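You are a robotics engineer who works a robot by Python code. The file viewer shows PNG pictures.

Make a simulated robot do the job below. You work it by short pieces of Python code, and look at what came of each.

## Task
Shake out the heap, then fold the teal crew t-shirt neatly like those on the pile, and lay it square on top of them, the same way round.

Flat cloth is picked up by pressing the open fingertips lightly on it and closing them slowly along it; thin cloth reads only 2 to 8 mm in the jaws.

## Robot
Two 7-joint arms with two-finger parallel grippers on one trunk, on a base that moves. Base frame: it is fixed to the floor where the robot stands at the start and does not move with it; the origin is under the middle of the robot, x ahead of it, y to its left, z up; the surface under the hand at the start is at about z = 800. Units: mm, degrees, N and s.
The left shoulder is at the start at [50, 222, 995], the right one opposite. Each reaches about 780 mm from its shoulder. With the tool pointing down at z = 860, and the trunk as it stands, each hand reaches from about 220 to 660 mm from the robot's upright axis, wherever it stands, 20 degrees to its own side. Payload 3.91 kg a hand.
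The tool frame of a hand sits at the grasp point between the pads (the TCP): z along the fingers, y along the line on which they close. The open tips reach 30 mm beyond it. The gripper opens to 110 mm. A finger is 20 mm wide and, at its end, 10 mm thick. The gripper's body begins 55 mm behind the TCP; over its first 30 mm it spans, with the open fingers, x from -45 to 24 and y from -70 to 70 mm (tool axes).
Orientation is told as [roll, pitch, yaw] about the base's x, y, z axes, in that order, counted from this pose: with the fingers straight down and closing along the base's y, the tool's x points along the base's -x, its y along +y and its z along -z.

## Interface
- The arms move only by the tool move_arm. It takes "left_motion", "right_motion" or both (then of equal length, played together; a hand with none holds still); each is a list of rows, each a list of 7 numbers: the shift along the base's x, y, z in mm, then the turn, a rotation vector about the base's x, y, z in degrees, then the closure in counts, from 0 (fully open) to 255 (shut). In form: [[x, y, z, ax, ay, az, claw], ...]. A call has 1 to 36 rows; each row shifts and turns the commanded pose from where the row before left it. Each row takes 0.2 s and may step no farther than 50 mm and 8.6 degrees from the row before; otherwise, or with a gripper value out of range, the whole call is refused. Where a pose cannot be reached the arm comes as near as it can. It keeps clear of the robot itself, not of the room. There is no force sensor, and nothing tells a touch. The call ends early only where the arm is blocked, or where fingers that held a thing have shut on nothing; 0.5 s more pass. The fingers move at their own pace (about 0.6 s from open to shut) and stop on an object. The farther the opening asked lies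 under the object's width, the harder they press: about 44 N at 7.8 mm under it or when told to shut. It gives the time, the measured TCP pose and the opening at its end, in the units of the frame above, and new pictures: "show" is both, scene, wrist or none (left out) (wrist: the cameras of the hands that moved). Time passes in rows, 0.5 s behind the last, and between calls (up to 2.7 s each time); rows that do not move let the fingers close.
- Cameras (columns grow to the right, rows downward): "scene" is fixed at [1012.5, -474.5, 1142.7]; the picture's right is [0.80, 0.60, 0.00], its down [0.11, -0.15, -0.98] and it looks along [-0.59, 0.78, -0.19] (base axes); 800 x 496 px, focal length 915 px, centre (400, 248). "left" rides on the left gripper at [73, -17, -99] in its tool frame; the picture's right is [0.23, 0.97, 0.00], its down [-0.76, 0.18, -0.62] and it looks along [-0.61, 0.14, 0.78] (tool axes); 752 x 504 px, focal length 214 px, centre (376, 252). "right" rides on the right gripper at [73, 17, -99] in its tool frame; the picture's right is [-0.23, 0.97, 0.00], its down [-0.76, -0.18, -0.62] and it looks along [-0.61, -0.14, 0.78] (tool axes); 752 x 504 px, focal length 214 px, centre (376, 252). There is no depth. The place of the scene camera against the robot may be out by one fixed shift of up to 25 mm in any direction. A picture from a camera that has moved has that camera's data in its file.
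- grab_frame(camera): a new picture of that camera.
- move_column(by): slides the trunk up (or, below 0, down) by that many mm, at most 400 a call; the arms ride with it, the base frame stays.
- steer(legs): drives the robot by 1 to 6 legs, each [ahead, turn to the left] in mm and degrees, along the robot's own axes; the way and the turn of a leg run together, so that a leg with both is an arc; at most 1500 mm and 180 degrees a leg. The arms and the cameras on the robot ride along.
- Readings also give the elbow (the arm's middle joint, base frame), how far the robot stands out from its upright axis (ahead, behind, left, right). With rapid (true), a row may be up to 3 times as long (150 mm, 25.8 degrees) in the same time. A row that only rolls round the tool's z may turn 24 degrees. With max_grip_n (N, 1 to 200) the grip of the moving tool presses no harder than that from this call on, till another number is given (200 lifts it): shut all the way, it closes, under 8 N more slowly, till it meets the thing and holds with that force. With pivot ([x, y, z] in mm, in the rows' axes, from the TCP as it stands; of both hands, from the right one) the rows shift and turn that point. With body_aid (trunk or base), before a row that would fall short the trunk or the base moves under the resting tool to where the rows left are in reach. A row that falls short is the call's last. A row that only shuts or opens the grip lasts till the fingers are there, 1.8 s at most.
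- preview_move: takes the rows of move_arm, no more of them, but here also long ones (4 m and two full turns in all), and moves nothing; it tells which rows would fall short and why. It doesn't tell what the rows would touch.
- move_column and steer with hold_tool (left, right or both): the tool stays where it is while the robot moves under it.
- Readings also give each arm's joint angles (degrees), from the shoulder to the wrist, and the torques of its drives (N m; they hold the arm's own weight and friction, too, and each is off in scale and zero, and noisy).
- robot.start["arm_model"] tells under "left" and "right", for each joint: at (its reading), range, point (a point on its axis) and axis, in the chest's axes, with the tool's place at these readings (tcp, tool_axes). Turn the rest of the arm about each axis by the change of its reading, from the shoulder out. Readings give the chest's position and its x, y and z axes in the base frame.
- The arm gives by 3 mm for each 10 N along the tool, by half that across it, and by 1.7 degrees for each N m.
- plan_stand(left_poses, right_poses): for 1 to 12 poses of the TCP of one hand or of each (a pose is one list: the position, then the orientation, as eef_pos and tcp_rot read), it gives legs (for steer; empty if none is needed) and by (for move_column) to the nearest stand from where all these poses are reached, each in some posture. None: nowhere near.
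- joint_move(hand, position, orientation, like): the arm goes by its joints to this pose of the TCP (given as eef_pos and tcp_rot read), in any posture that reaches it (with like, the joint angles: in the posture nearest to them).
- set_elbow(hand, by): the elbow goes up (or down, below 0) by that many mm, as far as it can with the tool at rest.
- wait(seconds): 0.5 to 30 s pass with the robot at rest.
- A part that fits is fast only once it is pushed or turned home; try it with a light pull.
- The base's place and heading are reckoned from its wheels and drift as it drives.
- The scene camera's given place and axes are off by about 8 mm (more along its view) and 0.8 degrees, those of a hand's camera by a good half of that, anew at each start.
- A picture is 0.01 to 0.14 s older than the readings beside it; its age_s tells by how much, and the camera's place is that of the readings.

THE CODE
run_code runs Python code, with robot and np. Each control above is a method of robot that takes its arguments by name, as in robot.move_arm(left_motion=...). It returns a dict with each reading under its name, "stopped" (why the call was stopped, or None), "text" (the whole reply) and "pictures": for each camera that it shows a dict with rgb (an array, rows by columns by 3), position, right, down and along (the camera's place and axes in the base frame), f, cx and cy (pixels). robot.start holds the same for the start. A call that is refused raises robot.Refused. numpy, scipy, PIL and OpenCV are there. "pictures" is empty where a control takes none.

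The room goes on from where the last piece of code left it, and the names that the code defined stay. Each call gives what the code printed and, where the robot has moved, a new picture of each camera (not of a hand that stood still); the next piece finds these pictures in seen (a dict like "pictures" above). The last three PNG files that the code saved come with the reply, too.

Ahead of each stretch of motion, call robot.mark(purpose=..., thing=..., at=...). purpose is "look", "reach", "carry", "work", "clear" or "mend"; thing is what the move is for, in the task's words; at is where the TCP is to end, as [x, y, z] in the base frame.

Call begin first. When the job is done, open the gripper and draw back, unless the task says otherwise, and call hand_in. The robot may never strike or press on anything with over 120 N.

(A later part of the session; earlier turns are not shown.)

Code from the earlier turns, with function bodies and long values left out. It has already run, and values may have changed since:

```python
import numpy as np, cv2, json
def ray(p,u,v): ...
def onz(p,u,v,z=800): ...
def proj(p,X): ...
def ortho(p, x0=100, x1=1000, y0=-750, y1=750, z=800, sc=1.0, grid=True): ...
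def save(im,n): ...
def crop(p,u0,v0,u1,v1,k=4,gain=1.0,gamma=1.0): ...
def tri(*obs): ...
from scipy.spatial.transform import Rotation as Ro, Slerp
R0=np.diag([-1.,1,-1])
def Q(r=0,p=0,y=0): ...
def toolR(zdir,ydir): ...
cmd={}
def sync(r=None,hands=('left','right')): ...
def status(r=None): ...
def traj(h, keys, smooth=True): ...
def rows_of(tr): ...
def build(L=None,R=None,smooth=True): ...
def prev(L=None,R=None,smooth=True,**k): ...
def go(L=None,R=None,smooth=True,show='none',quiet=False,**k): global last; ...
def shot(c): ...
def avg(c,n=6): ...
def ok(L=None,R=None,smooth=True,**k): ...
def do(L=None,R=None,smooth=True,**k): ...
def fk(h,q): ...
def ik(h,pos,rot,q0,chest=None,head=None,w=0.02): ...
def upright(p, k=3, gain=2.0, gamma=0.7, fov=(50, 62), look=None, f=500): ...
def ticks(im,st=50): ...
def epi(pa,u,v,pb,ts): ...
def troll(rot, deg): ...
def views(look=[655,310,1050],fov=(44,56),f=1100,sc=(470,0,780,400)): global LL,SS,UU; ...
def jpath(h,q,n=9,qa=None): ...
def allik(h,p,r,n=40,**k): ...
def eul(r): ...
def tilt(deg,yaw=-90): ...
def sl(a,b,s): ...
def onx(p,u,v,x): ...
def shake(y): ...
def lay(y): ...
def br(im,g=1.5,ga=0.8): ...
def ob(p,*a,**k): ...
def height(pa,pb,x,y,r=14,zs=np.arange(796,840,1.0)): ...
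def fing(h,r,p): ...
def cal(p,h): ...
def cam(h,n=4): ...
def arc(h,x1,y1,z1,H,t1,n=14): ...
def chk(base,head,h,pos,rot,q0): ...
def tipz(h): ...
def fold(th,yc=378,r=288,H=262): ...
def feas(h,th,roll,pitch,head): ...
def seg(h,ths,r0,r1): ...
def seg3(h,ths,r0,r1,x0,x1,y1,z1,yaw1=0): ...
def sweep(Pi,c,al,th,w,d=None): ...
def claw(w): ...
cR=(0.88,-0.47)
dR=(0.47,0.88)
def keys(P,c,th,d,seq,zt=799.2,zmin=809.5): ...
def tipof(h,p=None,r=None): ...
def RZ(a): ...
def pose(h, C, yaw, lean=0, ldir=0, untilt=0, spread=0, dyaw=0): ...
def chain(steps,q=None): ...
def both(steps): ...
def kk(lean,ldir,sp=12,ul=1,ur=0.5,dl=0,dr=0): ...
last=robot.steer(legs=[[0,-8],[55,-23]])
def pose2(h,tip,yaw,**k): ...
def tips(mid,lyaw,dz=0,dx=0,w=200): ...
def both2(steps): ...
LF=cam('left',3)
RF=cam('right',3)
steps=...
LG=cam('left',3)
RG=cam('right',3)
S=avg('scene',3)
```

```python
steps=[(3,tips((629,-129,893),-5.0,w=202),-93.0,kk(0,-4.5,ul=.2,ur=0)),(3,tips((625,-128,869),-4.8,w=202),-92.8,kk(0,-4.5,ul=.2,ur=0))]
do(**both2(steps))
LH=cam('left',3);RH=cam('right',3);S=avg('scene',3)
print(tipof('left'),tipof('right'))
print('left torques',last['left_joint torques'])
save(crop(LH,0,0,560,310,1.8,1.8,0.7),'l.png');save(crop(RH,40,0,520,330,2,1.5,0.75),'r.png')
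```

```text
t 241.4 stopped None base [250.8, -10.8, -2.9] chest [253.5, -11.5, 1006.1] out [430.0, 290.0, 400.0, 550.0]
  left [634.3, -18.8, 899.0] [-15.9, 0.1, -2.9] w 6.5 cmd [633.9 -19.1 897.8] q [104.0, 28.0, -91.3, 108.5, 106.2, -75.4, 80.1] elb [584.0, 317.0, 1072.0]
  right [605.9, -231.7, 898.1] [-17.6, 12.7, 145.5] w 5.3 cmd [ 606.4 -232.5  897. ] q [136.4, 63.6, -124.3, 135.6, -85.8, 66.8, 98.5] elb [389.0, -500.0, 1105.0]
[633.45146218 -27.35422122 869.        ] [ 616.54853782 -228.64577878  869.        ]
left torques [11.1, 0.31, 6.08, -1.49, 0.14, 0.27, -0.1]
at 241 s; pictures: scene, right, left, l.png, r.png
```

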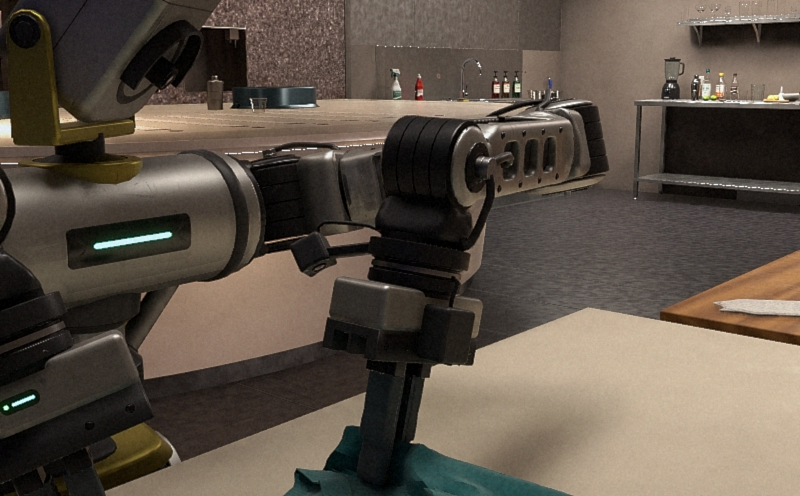

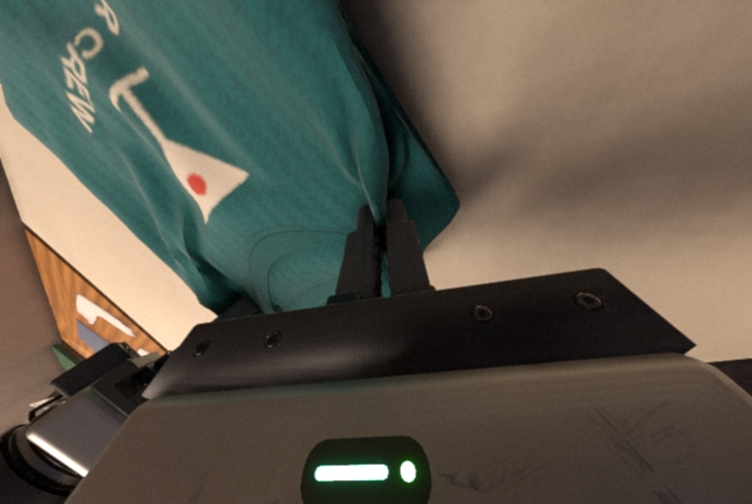

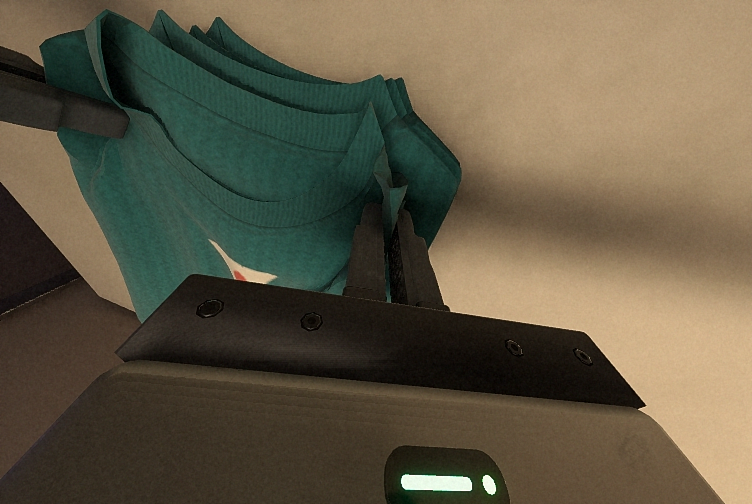

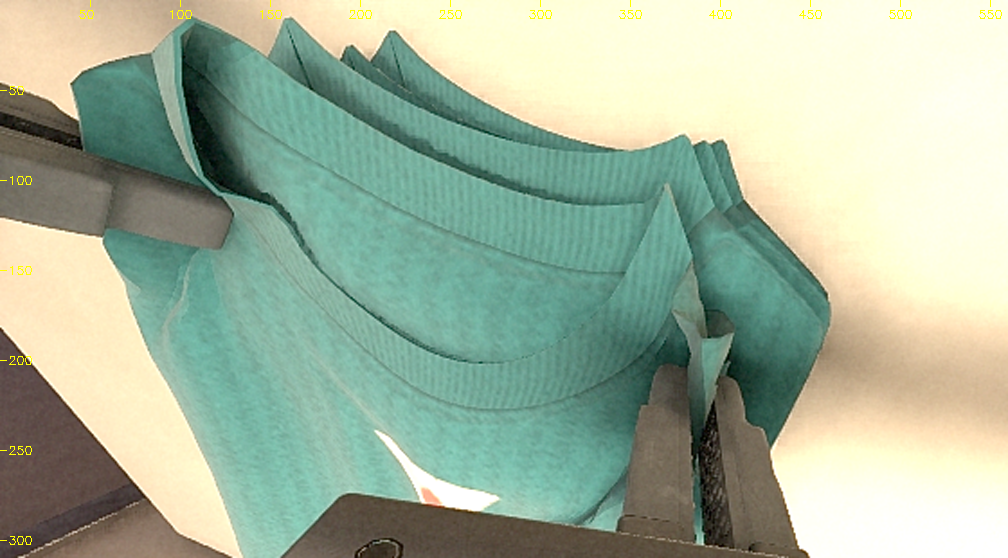

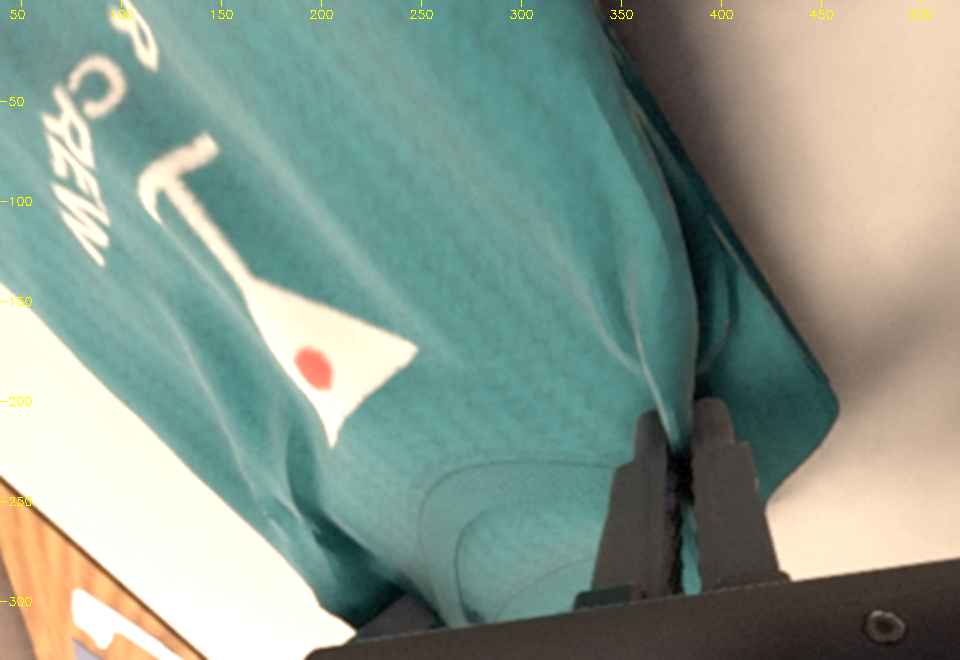

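```python
print('olive',tri((LH,240,276),(RH,196,184)))
def frame(h):
    M=cmd[h][1].as_matrix()@R0;w=last[h+'_grip_width'];return M,cmd[h][0]+M@[0,0,30]
cLn=RZ(-92.8).apply([-1,0,0])[:2];cRn=RZ(-92.8).apply([cR[0],cR[1],0])[:2];dRn=RZ(-92.8).apply([dR[0],dR[1],0])[:2]
PL=tipof('left')-np.r_[cLn,0]*3+[0,0,1];PR=tipof('right')-np.r_[cRn,0]*2.5+[0,0,1]
print(cLn,cRn,PL,PR,sweep(PL,cLn,16,0,6)[0],cmd['left'][0],(sweep(PL,cLn,16,0,6)[1]*cmd['left'][1].inv()).magnitude()*57,sweep(PR,cRn,17,13,5,dRn)[0],cmd['right'][0],(sweep(PR,cRn,17,13,5,dRn)[1]*cmd['right'][1].inv()).magnitude()*57)
KL=[];KR=[]
for w,al,th in ((16,13,12),(28,9,11),(42,5,10),(56,2,9),(68,0,8)):
    p,r=sweep(PL,cLn,al,0,w);KL.append((1,p,r,claw(w)))
    p,r=sweep(PR,cRn,al,th,w,dRn);KR.append((1,p,r,claw(w)))
robot.mark(purpose='clear',thing='folded t-shirt',at=KL[-1][1].round().tolist())
do(L=KL,R=KR,smooth=False)
LI=cam('left',3);RI=cam('right',3);S=avg('scene',3)
save(crop(LI,0,0,560,310,1.8,1.8,0.7),'l.png');save(crop(RI,40,0,520,330,2,1.5,0.75),'r.png')
```

```text
olive (array([ 721.4, -140.4,  892.5]), array([3.1, 3.1]))
[0.04884977 0.99880614] [-0.51242668 -0.85599001] [633.30491287 -30.35063963 870.        ] [ 617.82960453 -226.50580376  870.        ] [633.84972975 -19.2110489  898.01093881] [633.85540682 -19.09497274 897.83785088] 6.0742552425305935e-15 [ 606.42162207 -232.42365545  897.22291255] [ 606.3685347  -232.51233596  896.95384181] 8.066994635480238e-15
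t 243.4 stopped None base [250.8, -10.8, -2.9] chest [253.6, -11.5, 1006.0] out [420.0, 290.0, 370.0, 520.0]
  left [634.6, 4.2, 901.0] [0.1, -0.2, -2.9] w 68.8 cmd [635.    3.6 900. ] q [108.9, 22.3, -94.9, 105.0, 107.3, -87.9, 81.6] elb [587.0, 289.0, 1096.0]
  right [597.1, -252.5, 899.9] [-0.3, 8.0, 149.1] w 67.6 cmd [ 596.8 -253.5  899.7] q [136.2, 55.3, -124.3, 127.9, -75.1, 79.9, 92.3] elb [416.0, -477.0, 1130.0]
at 243 s; pictures: scene, right, left, l.png, r.png
```

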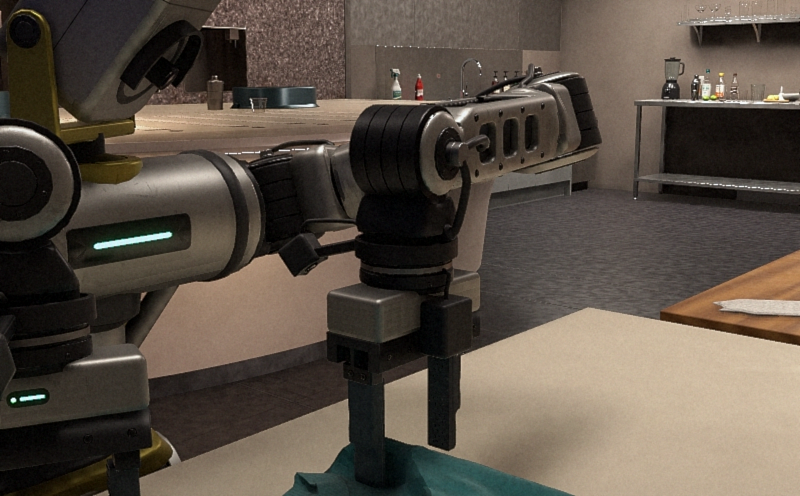

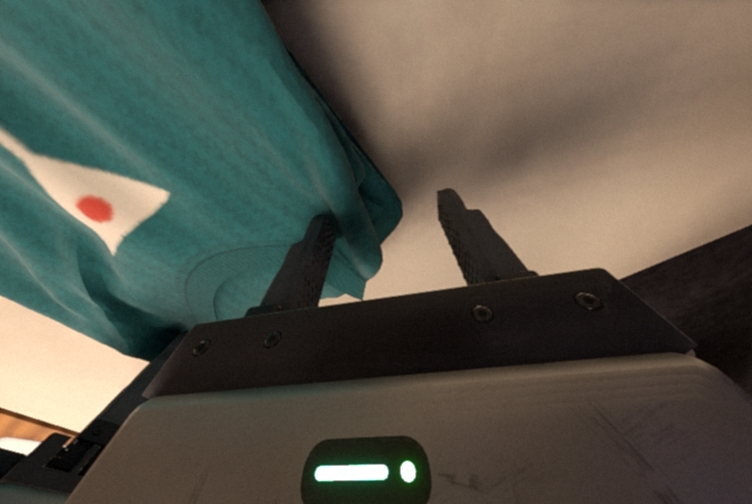

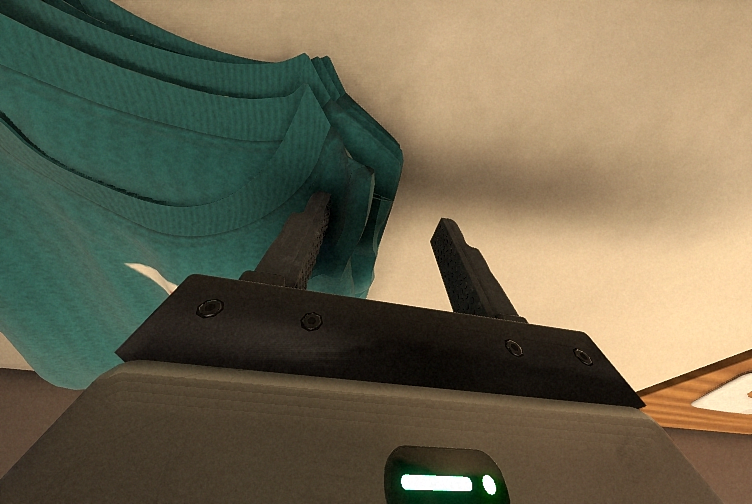

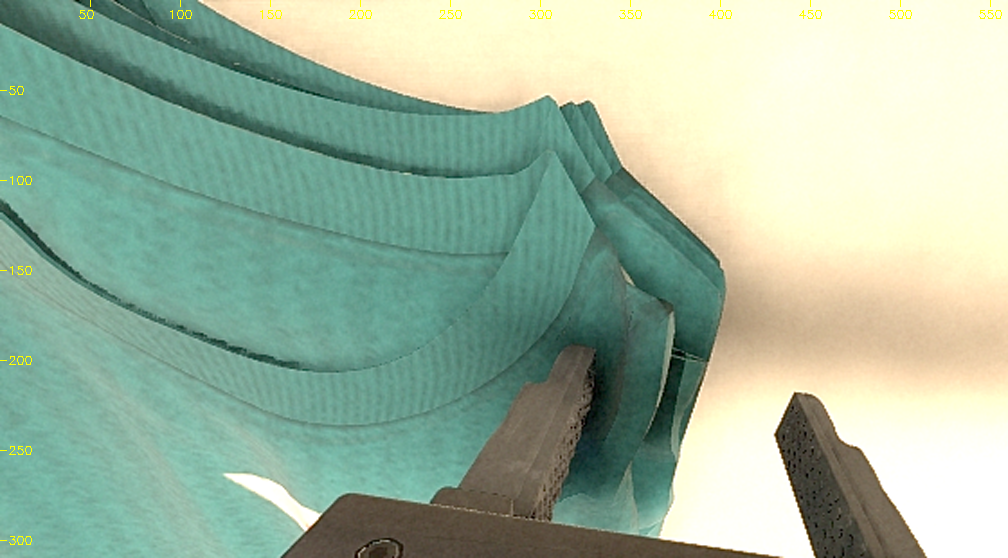

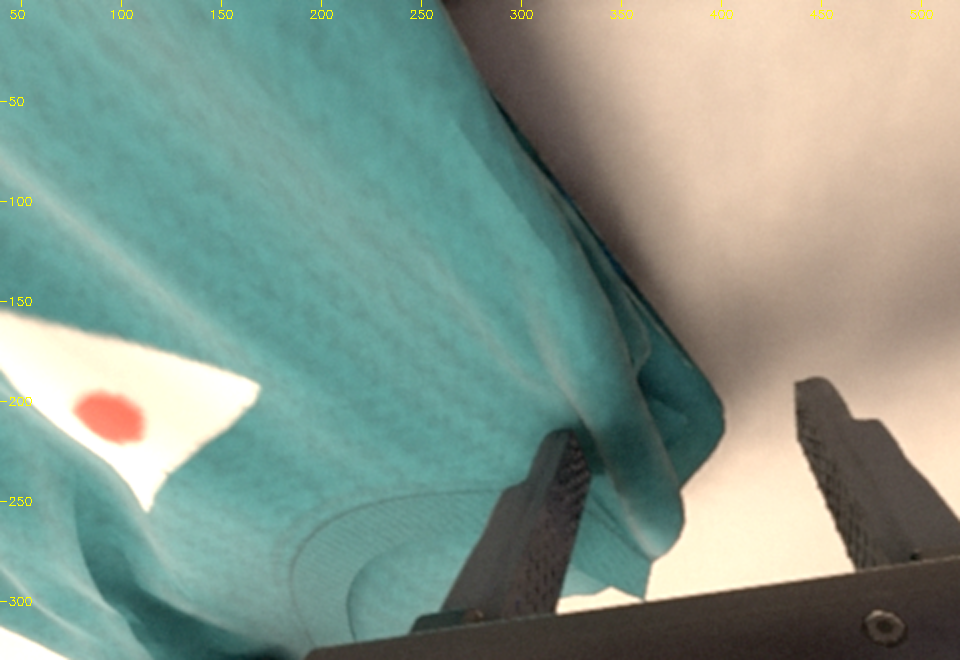

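```python
def campose(h,p,r):
    M=r.as_matrix()@R0;src={'left':LI,'right':RI}[h]
    M0=Q(*last[h+'_tcp_rot']).as_matrix()@R0;p0=np.array(last[h+'_eef_pos'])
    q=dict(src);D=M@M0.T
    q['position']=p+D@(np.array(src['position'])-p0)
    for k in('right','down','along'): q[k]=D@np.array(src[k])
    return q
PC=np.array([[600,12,880],[920,-12,880],[900,-281,880],[585,-262,880],[555,-125,875],[750,-136,890]])
def leanR(r,lean,ldir):
    d=np.array([np.cos(np.radians(ldir)),np.sin(np.radians(ldir)),0]);return Ro.from_rotvec(np.cross([0,0,-1],d)*lean,degrees=True)*r
for p,r in (([600,70,1090],leanR(Q(0,0,-3),10,0)),([620,60,1100],leanR(Q(0,0,5),10,0)),([640,80,1080],leanR(Q(0,0,15),10,0))):
    print('L',proj(campose('left',np.array(p),r),PC).round().tolist(),ik('left',p,r,last['left_joint angles']))
for p,r in (([660,-340,1090],leanR(Q(0,0,160),20,0)),([680,-340,1090],leanR(Q(0,0,170),20,0)),([680,-330,1090],leanR(Q(0,0,180),25,0))):
    print('R',proj(campose('right',np.array(p),r),PC).round().tolist(),ik('right',p,r,last['right_joint angles']))
```

```text
L [[338.0, 112.0], [321.0, 268.0], [190.0, 246.0], [64.0, 38.0], [201.0, 29.0], [240.0, 200.0]] (array([ 129.,   32.,  -81.,  103.,  121., -107.,   78.]), 0.0, array([ 523.,  337., 1176.]))
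L [[356.0, 87.0], [311.0, 254.0], [168.0, 213.0], [49.0, -61.0], [220.0, -35.0], [235.0, 168.0]] (array([ 130.,   29.,  -84.,   97.,  120., -107.,   82.]), 0.0, array([ 526.,  322., 1182.]))
L [[356.0, 52.0], [279.0, 240.0], [103.0, 164.0], [-77.0, -295.0], [198.0, -161.0], [195.0, 122.0]] (array([ 129.,   32.,  -87.,   99.,  117., -105.,   88.]), 0.0, array([ 526.,  340., 1170.]))
R [[271.0, 309.0], [164.0, 160.0], [279.0, 56.0], [387.0, 260.0], [335.0, 301.0], [271.0, 212.0]] (array([ 149.,   58., -114.,   98.,  -69.,   96.,   54.]), 0.0, array([ 376., -485., 1148.]))
R [[245.0, 303.0], [147.0, 129.0], [297.0, 51.0], [375.0, 270.0], [315.0, 304.0], [262.0, 205.0]] (array([ 146.,   56., -114.,   94.,  -69.,   95.,   42.]), 0.0, array([ 389., -477., 1152.]))
R [[216.0, 296.0], [151.0, 96.0], [326.0, 56.0], [364.0, 280.0], [294.0, 306.0], [259.0, 195.0]] (array([ 147.,   58., -113.,   99.,  -72.,   91.,   36.]), 0.0, array([ 383., -482., 1148.]))
at 243 s; pictures: none, as the robot has not moved
```

```python
pl,rl=cmd['left'];pr,rr=cmd['right'];eL=np.r_[cLn,0];eR=np.array([-0.2,-0.98,0])
L=[(4,pl+eL*14+[0,0,2],None,None),(2,pl+eL*20+[0,0,22],None,None),(2,pl+eL*28+[-5,0,70],None,None),(5,np.array([610,50,1070.]),leanR(Q(0,0,-3),10,0),0)]
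R=[(4,pr+eR*14+[0,0,2],None,None),(2,pr+eR*20+[0,0,22],None,None),(2,pr+eR*35+[5,0,70],None,None),(5,np.array([635,-325,1070.]),leanR(Q(0,0,158),24,0),0)]
robot.mark(purpose='clear',thing='folded t-shirt',at=[610,50,1070])
do(L=L,R=R)
LJ=cam('left',6);RJ=cam('right',6);S=avg('scene',4)
save(ob(LJ,520,980,-340,70,z=878,sc=2),'l.png');save(ob(RJ,520,980,-340,70,z=878,sc=2),'r.png')
```

```text
t 246.5 stopped None base [250.8, -10.8, -2.9] chest [253.7, -11.6, 1006.7] out [440.0, 290.0, 410.0, 550.0]
  left [610.1, 50.5, 1071.0] [0.4, -10.0, -3.0] w 109.4 cmd [ 610.   50. 1070.] q [127.1, 28.8, -82.9, 103.0, 118.3, -103.6, 78.9] elb [535.1, 323.0, 1172.0]
  right [635.9, -324.9, 1069.5] [-9.6, 22.0, 156.2] w 109.8 cmd [ 635. -325. 1070.] q [148.4, 64.5, -111.0, 110.3, -72.0, 94.0, 63.3] elb [361.0, -500.0, 1126.0]
at 246 s; pictures: scene, right, left, l.png, r.png
```

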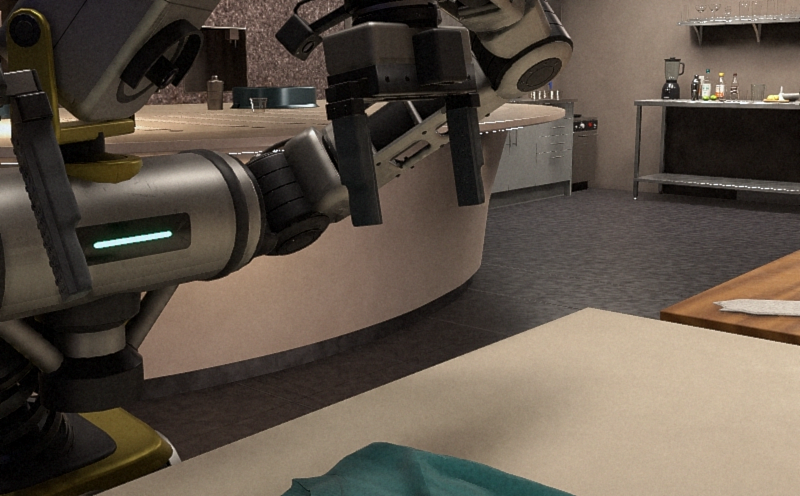

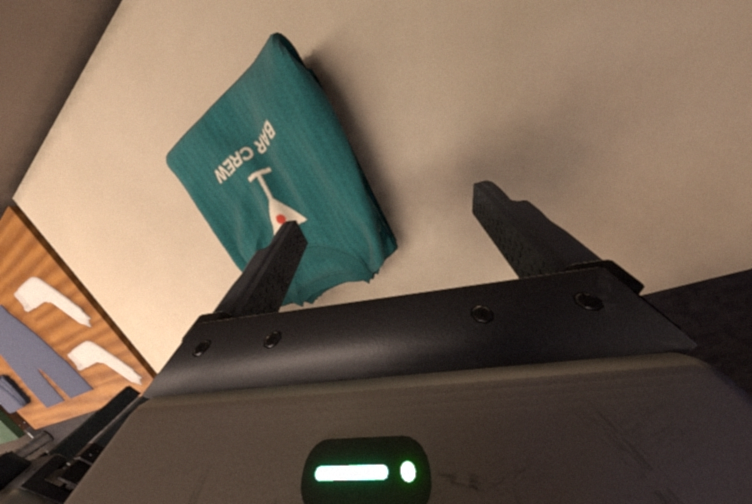

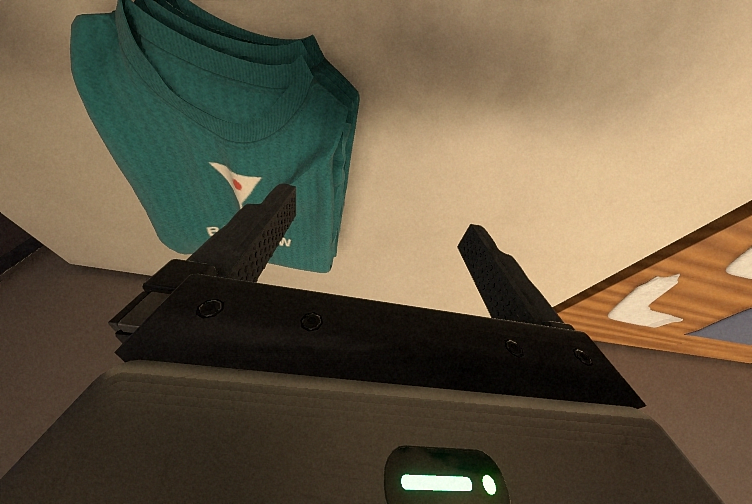

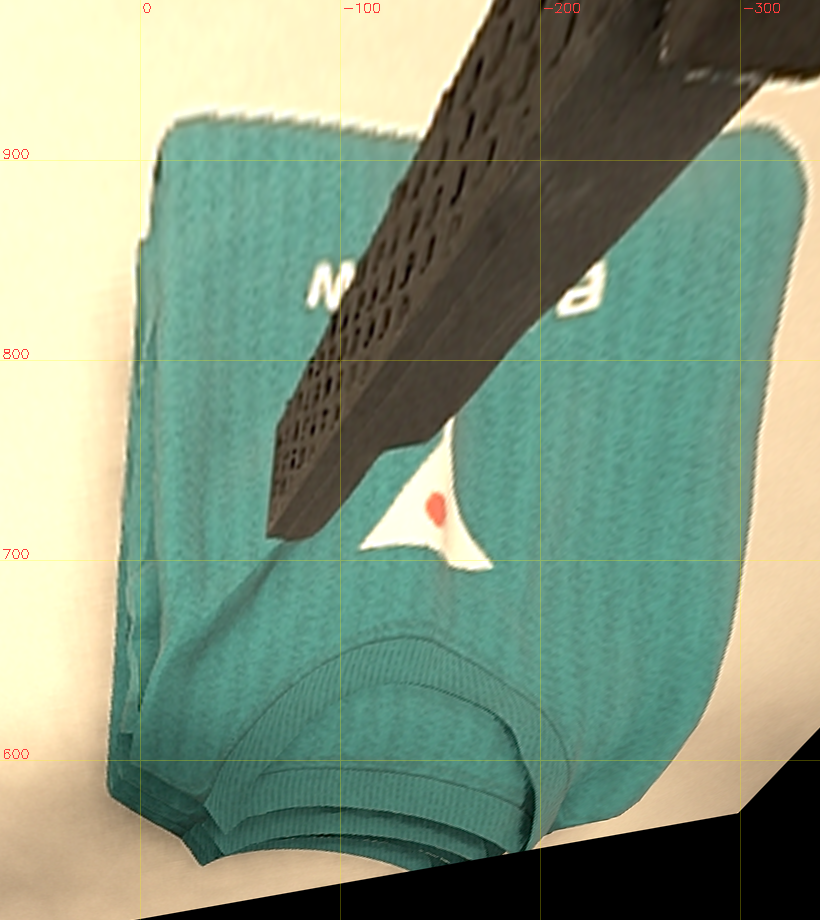

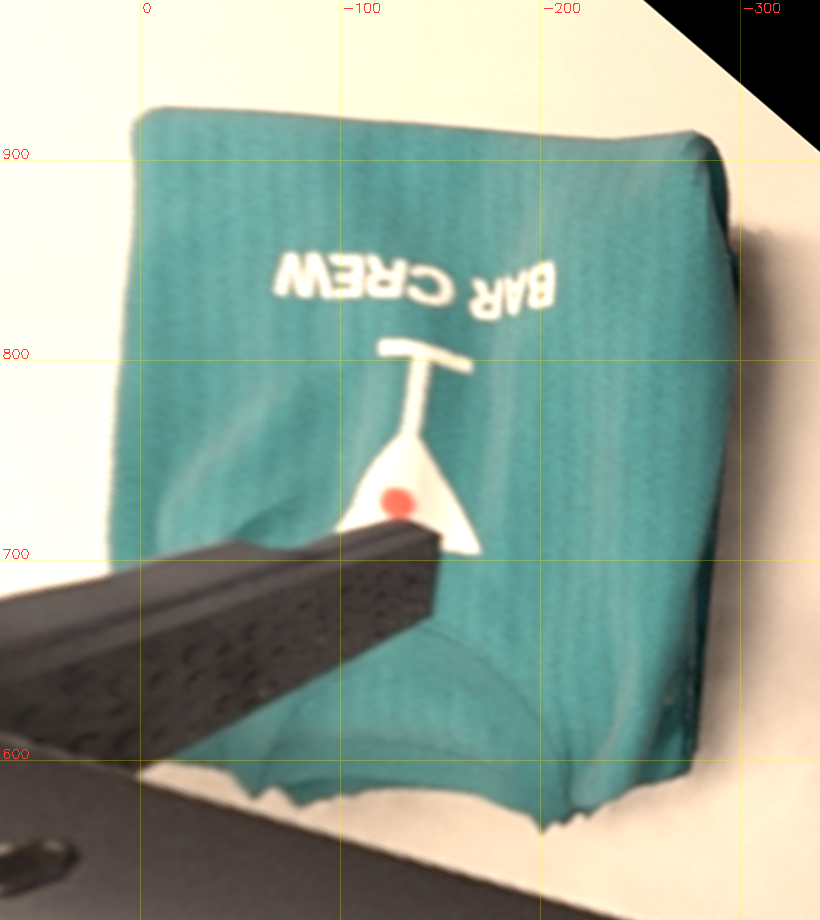

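```python
save(crop(LJ,50,0,390,290,3,1.9,0.7),'l.png');save(crop(RJ,150,20,420,320,3.3,1.5,0.75),'r.png')
print('olive',tri((LJ,237,185),(RJ,281,219)))
print('far right',tri((LJ,165,244),(RJ,277,34)))
print('far left',tri((LJ,330,271),(RJ,167,158)))
print('glass',tri((LJ,209,162),(RJ,307,220)))
for x in (600,640,680,720,760,800,840,880):
    print(x,[height(LJ,RJ,x,y,r=18,zs=np.arange(860,925,1.5)) for y in (-20,-60,-100,-140,-180,-220,-260)])
```

```text
olive (array([ 721.5, -140.1,  889.9]), array([3.4, 3.4]))
far right (array([ 869.5, -296.2,  908.8]), array([11., 11.]))
far left (array([918.1,  -8.7, 878.2]), array([3.5, 3.5]))
glass (array([ 698.5, -172.9,  880.8]), array([3.5, 3.5]))
600 [(np.float64(881.0), 0.22), (np.float64(914.0), 0.13), (np.float64(902.0), 0.28), (np.float64(884.0), 0.23), (np.float64(866.0), 0.12), (np.float64(863.0), 0.24), (np.float64(866.0), 0.38)]
640 [(np.float64(924.5), 0.16), (np.float64(906.5), 0.19), (np.float64(869.0), 0.27), (np.float64(870.5), 0.29), (np.float64(864.5), 0.24), (np.float64(867.5), 0.38), (np.float64(911.0), 0.32)]
680 [(np.float64(902.0), 0.08), (np.float64(921.5), 0.08), (np.float64(923.0), 0.22), (np.float64(881.0), 0.17), (np.float64(864.5), 0.34), (np.float64(866.0), 0.21), (np.float64(908.0), 0.29)]
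720 [(np.float64(903.5), 0.46), (np.float64(920.0), 0.32), (np.float64(870.5), 0.26), (np.float64(900.5), 0.32), (np.float64(876.5), 0.64), (np.float64(905.0), 0.3), (np.float64(900.5), 0.43)]
760 [(np.float64(900.5), 0.37), (np.float64(882.5), 0.36), (np.float64(878.0), 0.67), (np.float64(899.0), 0.26), (np.float64(899.0), 0.41), (np.float64(899.0), 0.35), (np.float64(912.5), 0.35)]
800 [(np.float64(860.0), 0.35), (np.float64(888.5), 0.44), (np.float64(891.5), 0.13), (np.float64(872.0), 0.12), (np.float64(923.0), 0.19), (np.float64(906.5), 0.32), (np.float64(870.5), 0.34)]
840 [(np.float64(885.5), 0.41), (np.float64(891.5), 0.51), (np.float64(893.0), 0.32), (np.float64(900.5), 0.21), (np.float64(876.5), 0.12), (np.float64(909.5), 0.28), (np.float64(876.5), 0.36)]
880 [(np.float64(885.5), 0.74), (np.float64(872.0), 0.52), (np.float64(870.5), 0.42), (np.float64(903.5), 0.14), (np.float64(870.5), 0.22), (np.float64(918.5), 0.2), (np.float64(878.0), 0.1)]
at 246 s; pictures: l.png, r.png
```

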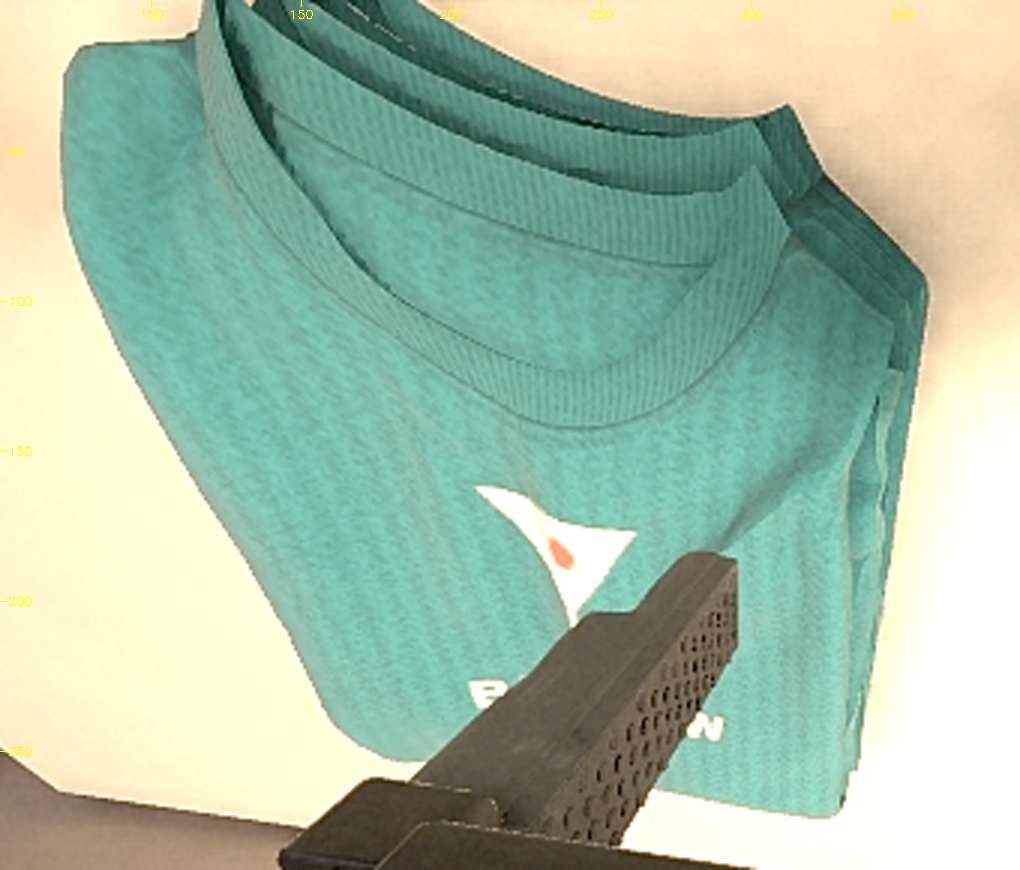

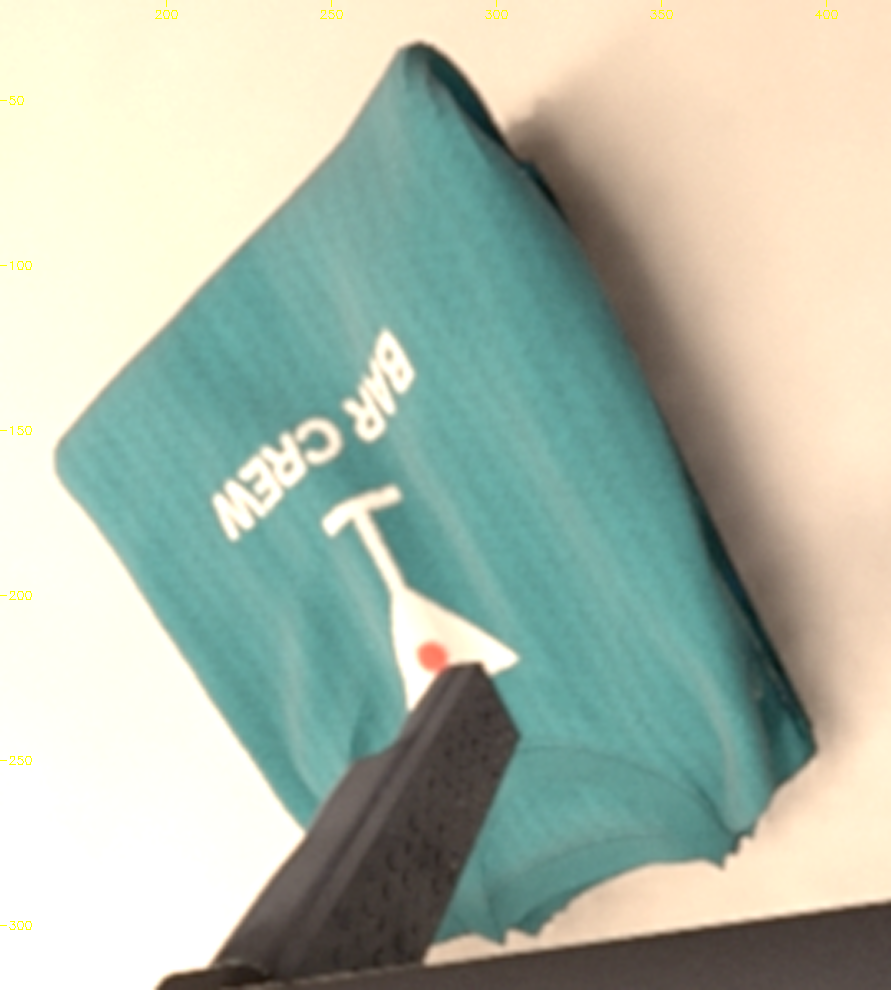

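```python
def tealmask(p):
    im=p['rgb'].astype(np.float32);return (im[...,1]>im[...,0]*1.15)
mL=tealmask(LJ)
def hit(u,v):
    zs=np.arange(850,950,1.);ins=[]
    for z in zs:
        a=proj(LJ,onz(RJ,u,v,z));ins.append(0<=a[1]<504 and mL[int(round(a[1])),int(round(a[0]))])
    zz=zs[np.array(ins,bool)]
    return (onz(RJ,u,v,zz.max()).round() if len(zz) else None)
for uv in ((275,37),(281,46),(290,58),(300,70),(315,95),(335,135),(352,180),(365,215),(374,245),(375,265),(262,55),(250,72)): print(uv,hit(*uv))
# letters
save(crop(LJ,190,210,310,270,8,1.6,0.7),'l.png');save(crop(RJ,200,100,300,200,8,1.3,0.8),'r.png')
```

```text
(275, 37) None
(281, 46) [ 877. -287.  902.]
(290, 58) [ 858. -290.  907.]
(300, 70) [ 841. -293.  907.]
(315, 95) [ 813. -292.  902.]
(335, 135) [ 765. -286.  897.]
(352, 180) [ 707. -275.  901.]
(365, 215) [ 659. -266.  903.]
(374, 245) [ 617. -254.  903.]
(375, 265) [ 590. -238.  901.]
(262, 55) None
(250, 72) None
at 246 s; pictures: l.png, r.png
```

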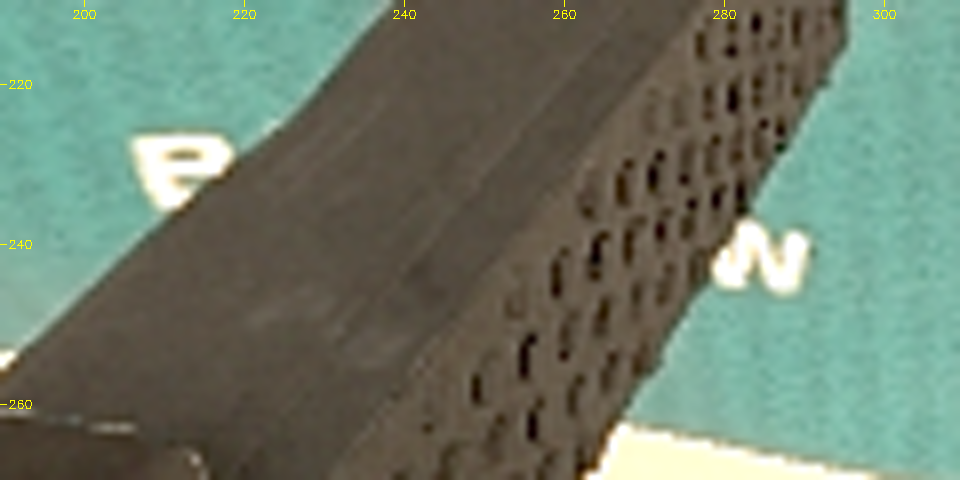

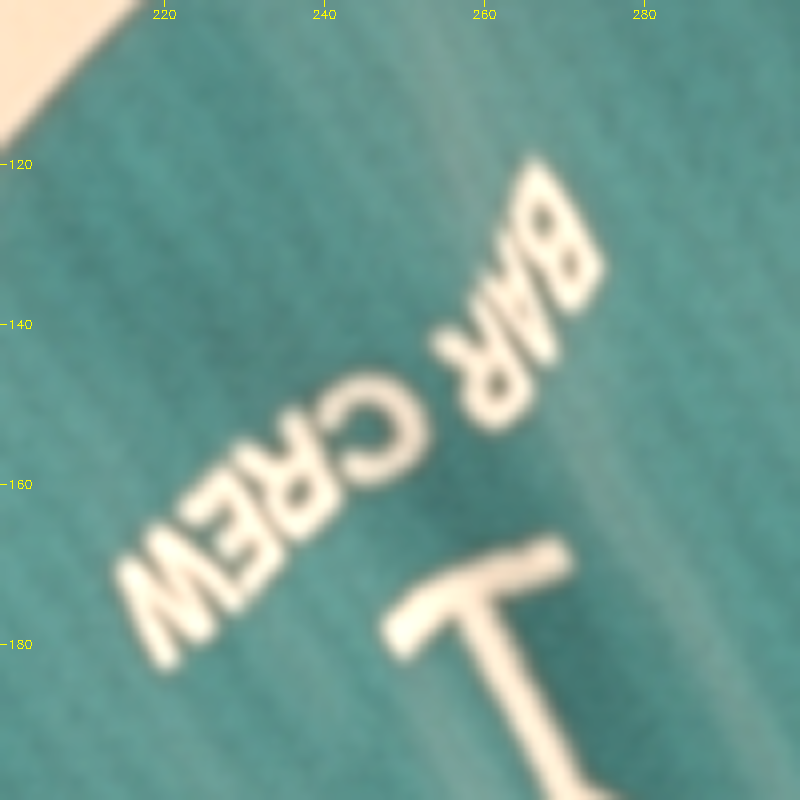

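```python
print('B',tri((LJ,206,227),(RJ,275,133)),tri((LJ,210,236),(RJ,266,119)))
print('W',tri((LJ,290.5,239),(RJ,220,183.5)),tri((LJ,289,246),(RJ,214,171)))
print('collar front',tri((LJ,235,143),(RJ,312,246)))
# dense check: plane sweep with larger patches, right cam pair RI/RJ and RH/RJ
for pa,pb,n in((RI,RJ,'RI'),(RH,RJ,'RH')):
  print(n)
  for x in (640,680,720,760):
    print(x,[tuple(map(float,height(pa,pb,x,y,r=16,zs=np.arange(855,920,1.5)))) for y in (-100,-140,-180,-220,-250)])
save(crop(S,260,400,620,496,3,2.2,0.7),'s.png')
for u,v in((378,442),(400,446),(450,459),(500,472),(560,491),(293,478),(330,477)):
    o,d=ray(S,u,v);print(u,v,[(o+d*(y-o[1])/d[1]).round().tolist() for y in (5,-20)])
```

```text
B (array([ 815.3, -215.7,  893.5]), array([3.6, 3.6])) (array([ 835.3, -216.3,  894.8]), array([3.3, 3.3]))
W (array([823.4, -79.5, 886.9]), array([4.1, 4.1])) (array([842.9, -84.6, 887.1]), array([3.9, 3.9]))
collar front (array([ 666.5, -139.8,  865.8]), array([2.8, 2.8]))
RI
640 [(900.0, 0.09), (879.0, 0.54), (865.5, 0.32), (913.5, 0.06), (864.0, 0.56)]
680 [(913.5, 0.26), (879.0, 0.22), (882.0, 0.83), (882.0, 0.77), (870.0, 0.72)]
720 [(889.5, 0.84), (895.5, 0.42), (883.5, 0.97), (886.5, 0.81), (858.0, 0.48)]
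760 [(885.0, 0.39), (865.5, 0.6), (886.5, 0.68), (855.0, 0.19), (867.0, 0.12)]
RH
640 [(898.5, 0.35), (880.5, 0.34), (873.0, 0.65), (915.0, 0.35), (888.0, 0.09)]
680 [(864.0, 0.28), (883.5, 0.14), (880.5, 0.73), (876.0, 0.54), (855.0, 0.55)]
720 [(888.0, 0.8), (861.0, 0.41), (892.5, 0.93), (882.0, 0.76), (868.5, 0.26)]
760 [(885.0, 0.4), (894.0, 0.92), (882.0, 0.74), (858.0, 0.3), (868.5, 0.24)]
378 442 [[630.0, 5.0, 885.0], [650.0, -20.0, 898.0]]
400 446 [[649.0, 5.0, 887.0], [668.0, -20.0, 900.0]]
450 459 [[691.0, 5.0, 888.0], [708.0, -20.0, 902.0]]
500 472 [[730.0, 5.0, 890.0], [745.0, -20.0, 903.0]]
560 491 [[773.0, 5.0, 889.0], [786.0, -20.0, 902.0]]
293 478 [[545.0, 5.0, 834.0], [569.0, -20.0, 850.0]]
330 477 [[583.0, 5.0, 845.0], [606.0, -20.0, 861.0]]
at 246 s; pictures: s.png
```

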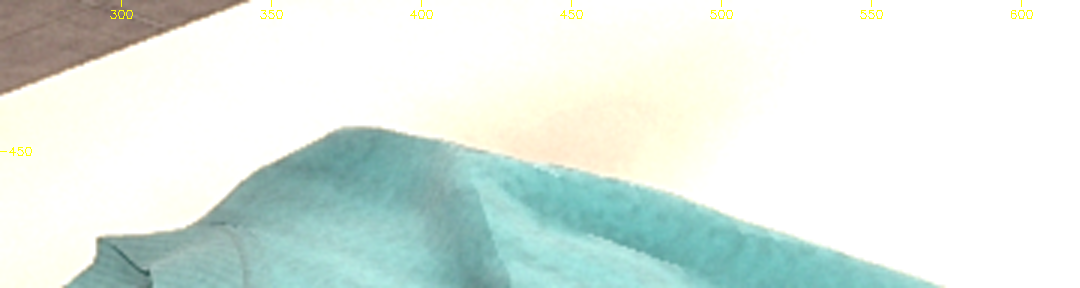

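```python
rp=leanR(Q(0,0,176),16,-4)
tp=lambda t: np.array(t,float)-rp.as_matrix()@R0@np.array([0,0,30.])
R=[(8,tp([872,-250,935]),rp,claw(34)),(4,tp([876,-250,874]),None,None),(2,tp([876,-250,861]),None,None),(1,None,None,None)]
print(ik('right',R[2][1],rp,last['right_joint angles']),ok(R=R))
robot.mark(purpose='work',thing='fold of the t-shirt',at=R[2][1].round().tolist())
do(R=R)
LK=cam('left',4);RK=cam('right',4)
save(crop(LK,50,0,390,290,3,1.9,0.7),'l.png');save(br(RK['rgb']),'r.png')
```

```text
(array([ 108.,   26., -113.,   60.,  -77.,   72.,   33.]), 0.0, array([ 551., -361., 1086.])) True
t 249.5 stopped None base [250.8, -10.8, -2.9] chest [252.4, -11.1, 1007.2] out [690.0, 290.0, 410.0, 400.0]
  left [608.8, 51.0, 1071.0] [0.5, -10.1, -3.0] w 109.4 cmd [ 610.   50. 1070.] q [127.0, 28.8, -83.0, 103.2, 118.2, -103.6, 79.0] elb [535.1, 323.0, 1172.0]
  right [868.1, -248.6, 899.0] [-0.2, 16.6, 175.6] w 33.8 cmd [ 867.8 -249.4  889.8] q [109.2, 25.4, -113.4, 59.7, -76.4, 72.2, 33.1] elb [550.0, -360.0, 1091.0]
at 250 s; pictures: scene, right, l.png, r.png
```

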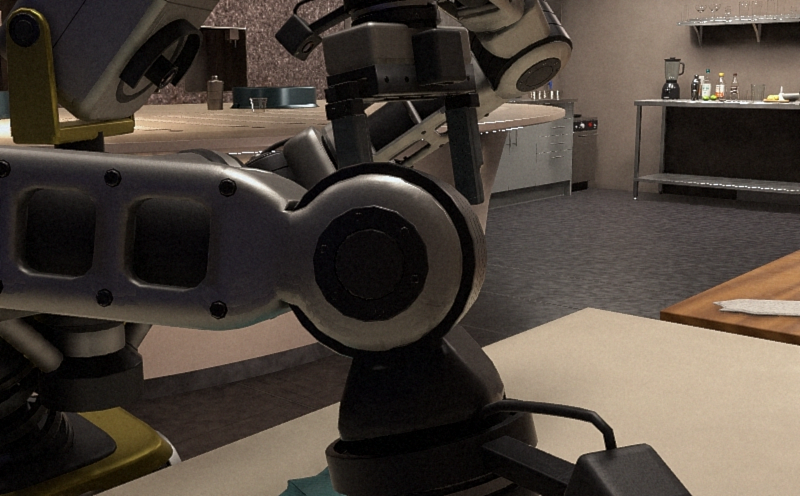

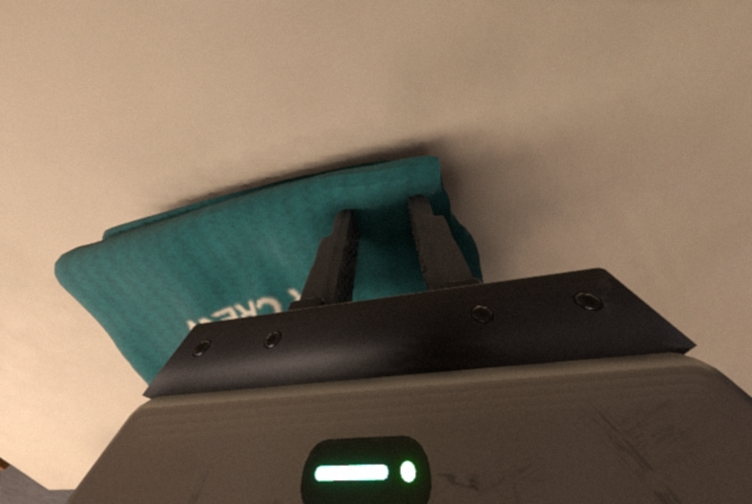

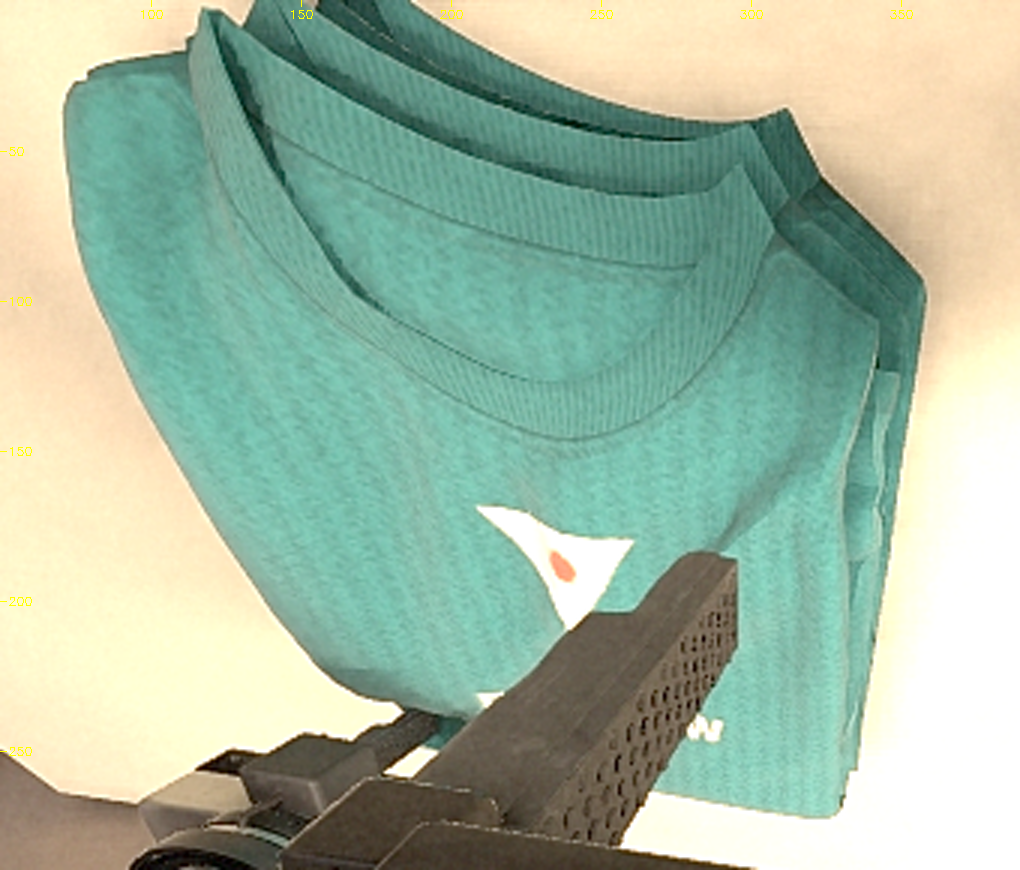

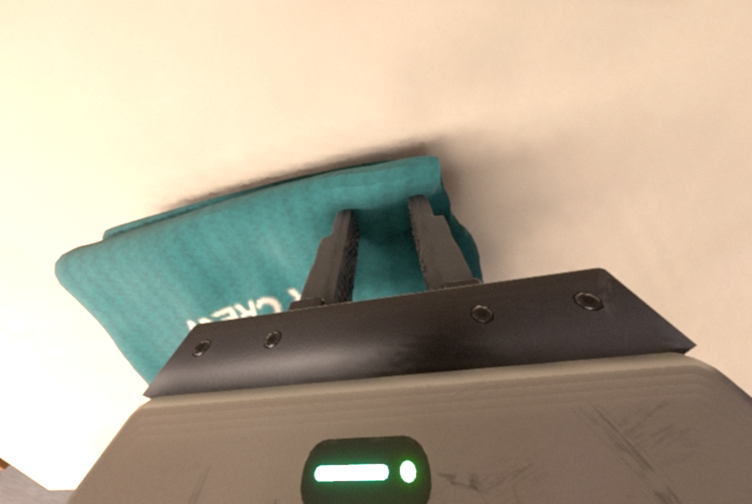

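```python
R=[(3,tp([876,-250,905]),None,None),(2,tp([868,-258,955]),None,None),(7,np.array([680,-370,1060.]),leanR(Q(0,0,168),20,0),0)]
robot.mark(purpose='clear',thing='folded t-shirt',at=[680,-370,1060])
do(R=R)
LM=cam('left',6);RM=cam('right',6)
save(crop(LM,50,0,390,290,3,1.9,0.7),'l.png');save(crop(RM,100,0,420,330,3,1.5,0.75),'r.png');save(ob(RM,520,980,-340,70,z=885,sc=2),'s.png')
```

```text
t 253.0 stopped None base [250.8, -10.8, -2.9] chest [253.8, -11.3, 1005.9] out [500.0, 290.0, 410.0, 540.0]
  left [610.2, 50.8, 1070.5] [0.4, -9.9, -3.0] w 109.4 cmd [ 610.   50. 1070.] q [127.1, 28.8, -82.9, 102.9, 118.4, -103.7, 78.9] elb [535.0, 323.0, 1171.0]
  right [679.7, -369.4, 1058.9] [-4.5, 20.0, 167.4] w 109.8 cmd [ 680. -370. 1060.] q [142.8, 62.4, -113.0, 97.2, -74.0, 93.6, 41.6] elb [379.0, -496.0, 1124.0]
at 253 s; pictures: scene, right, l.png, r.png, s.png
```

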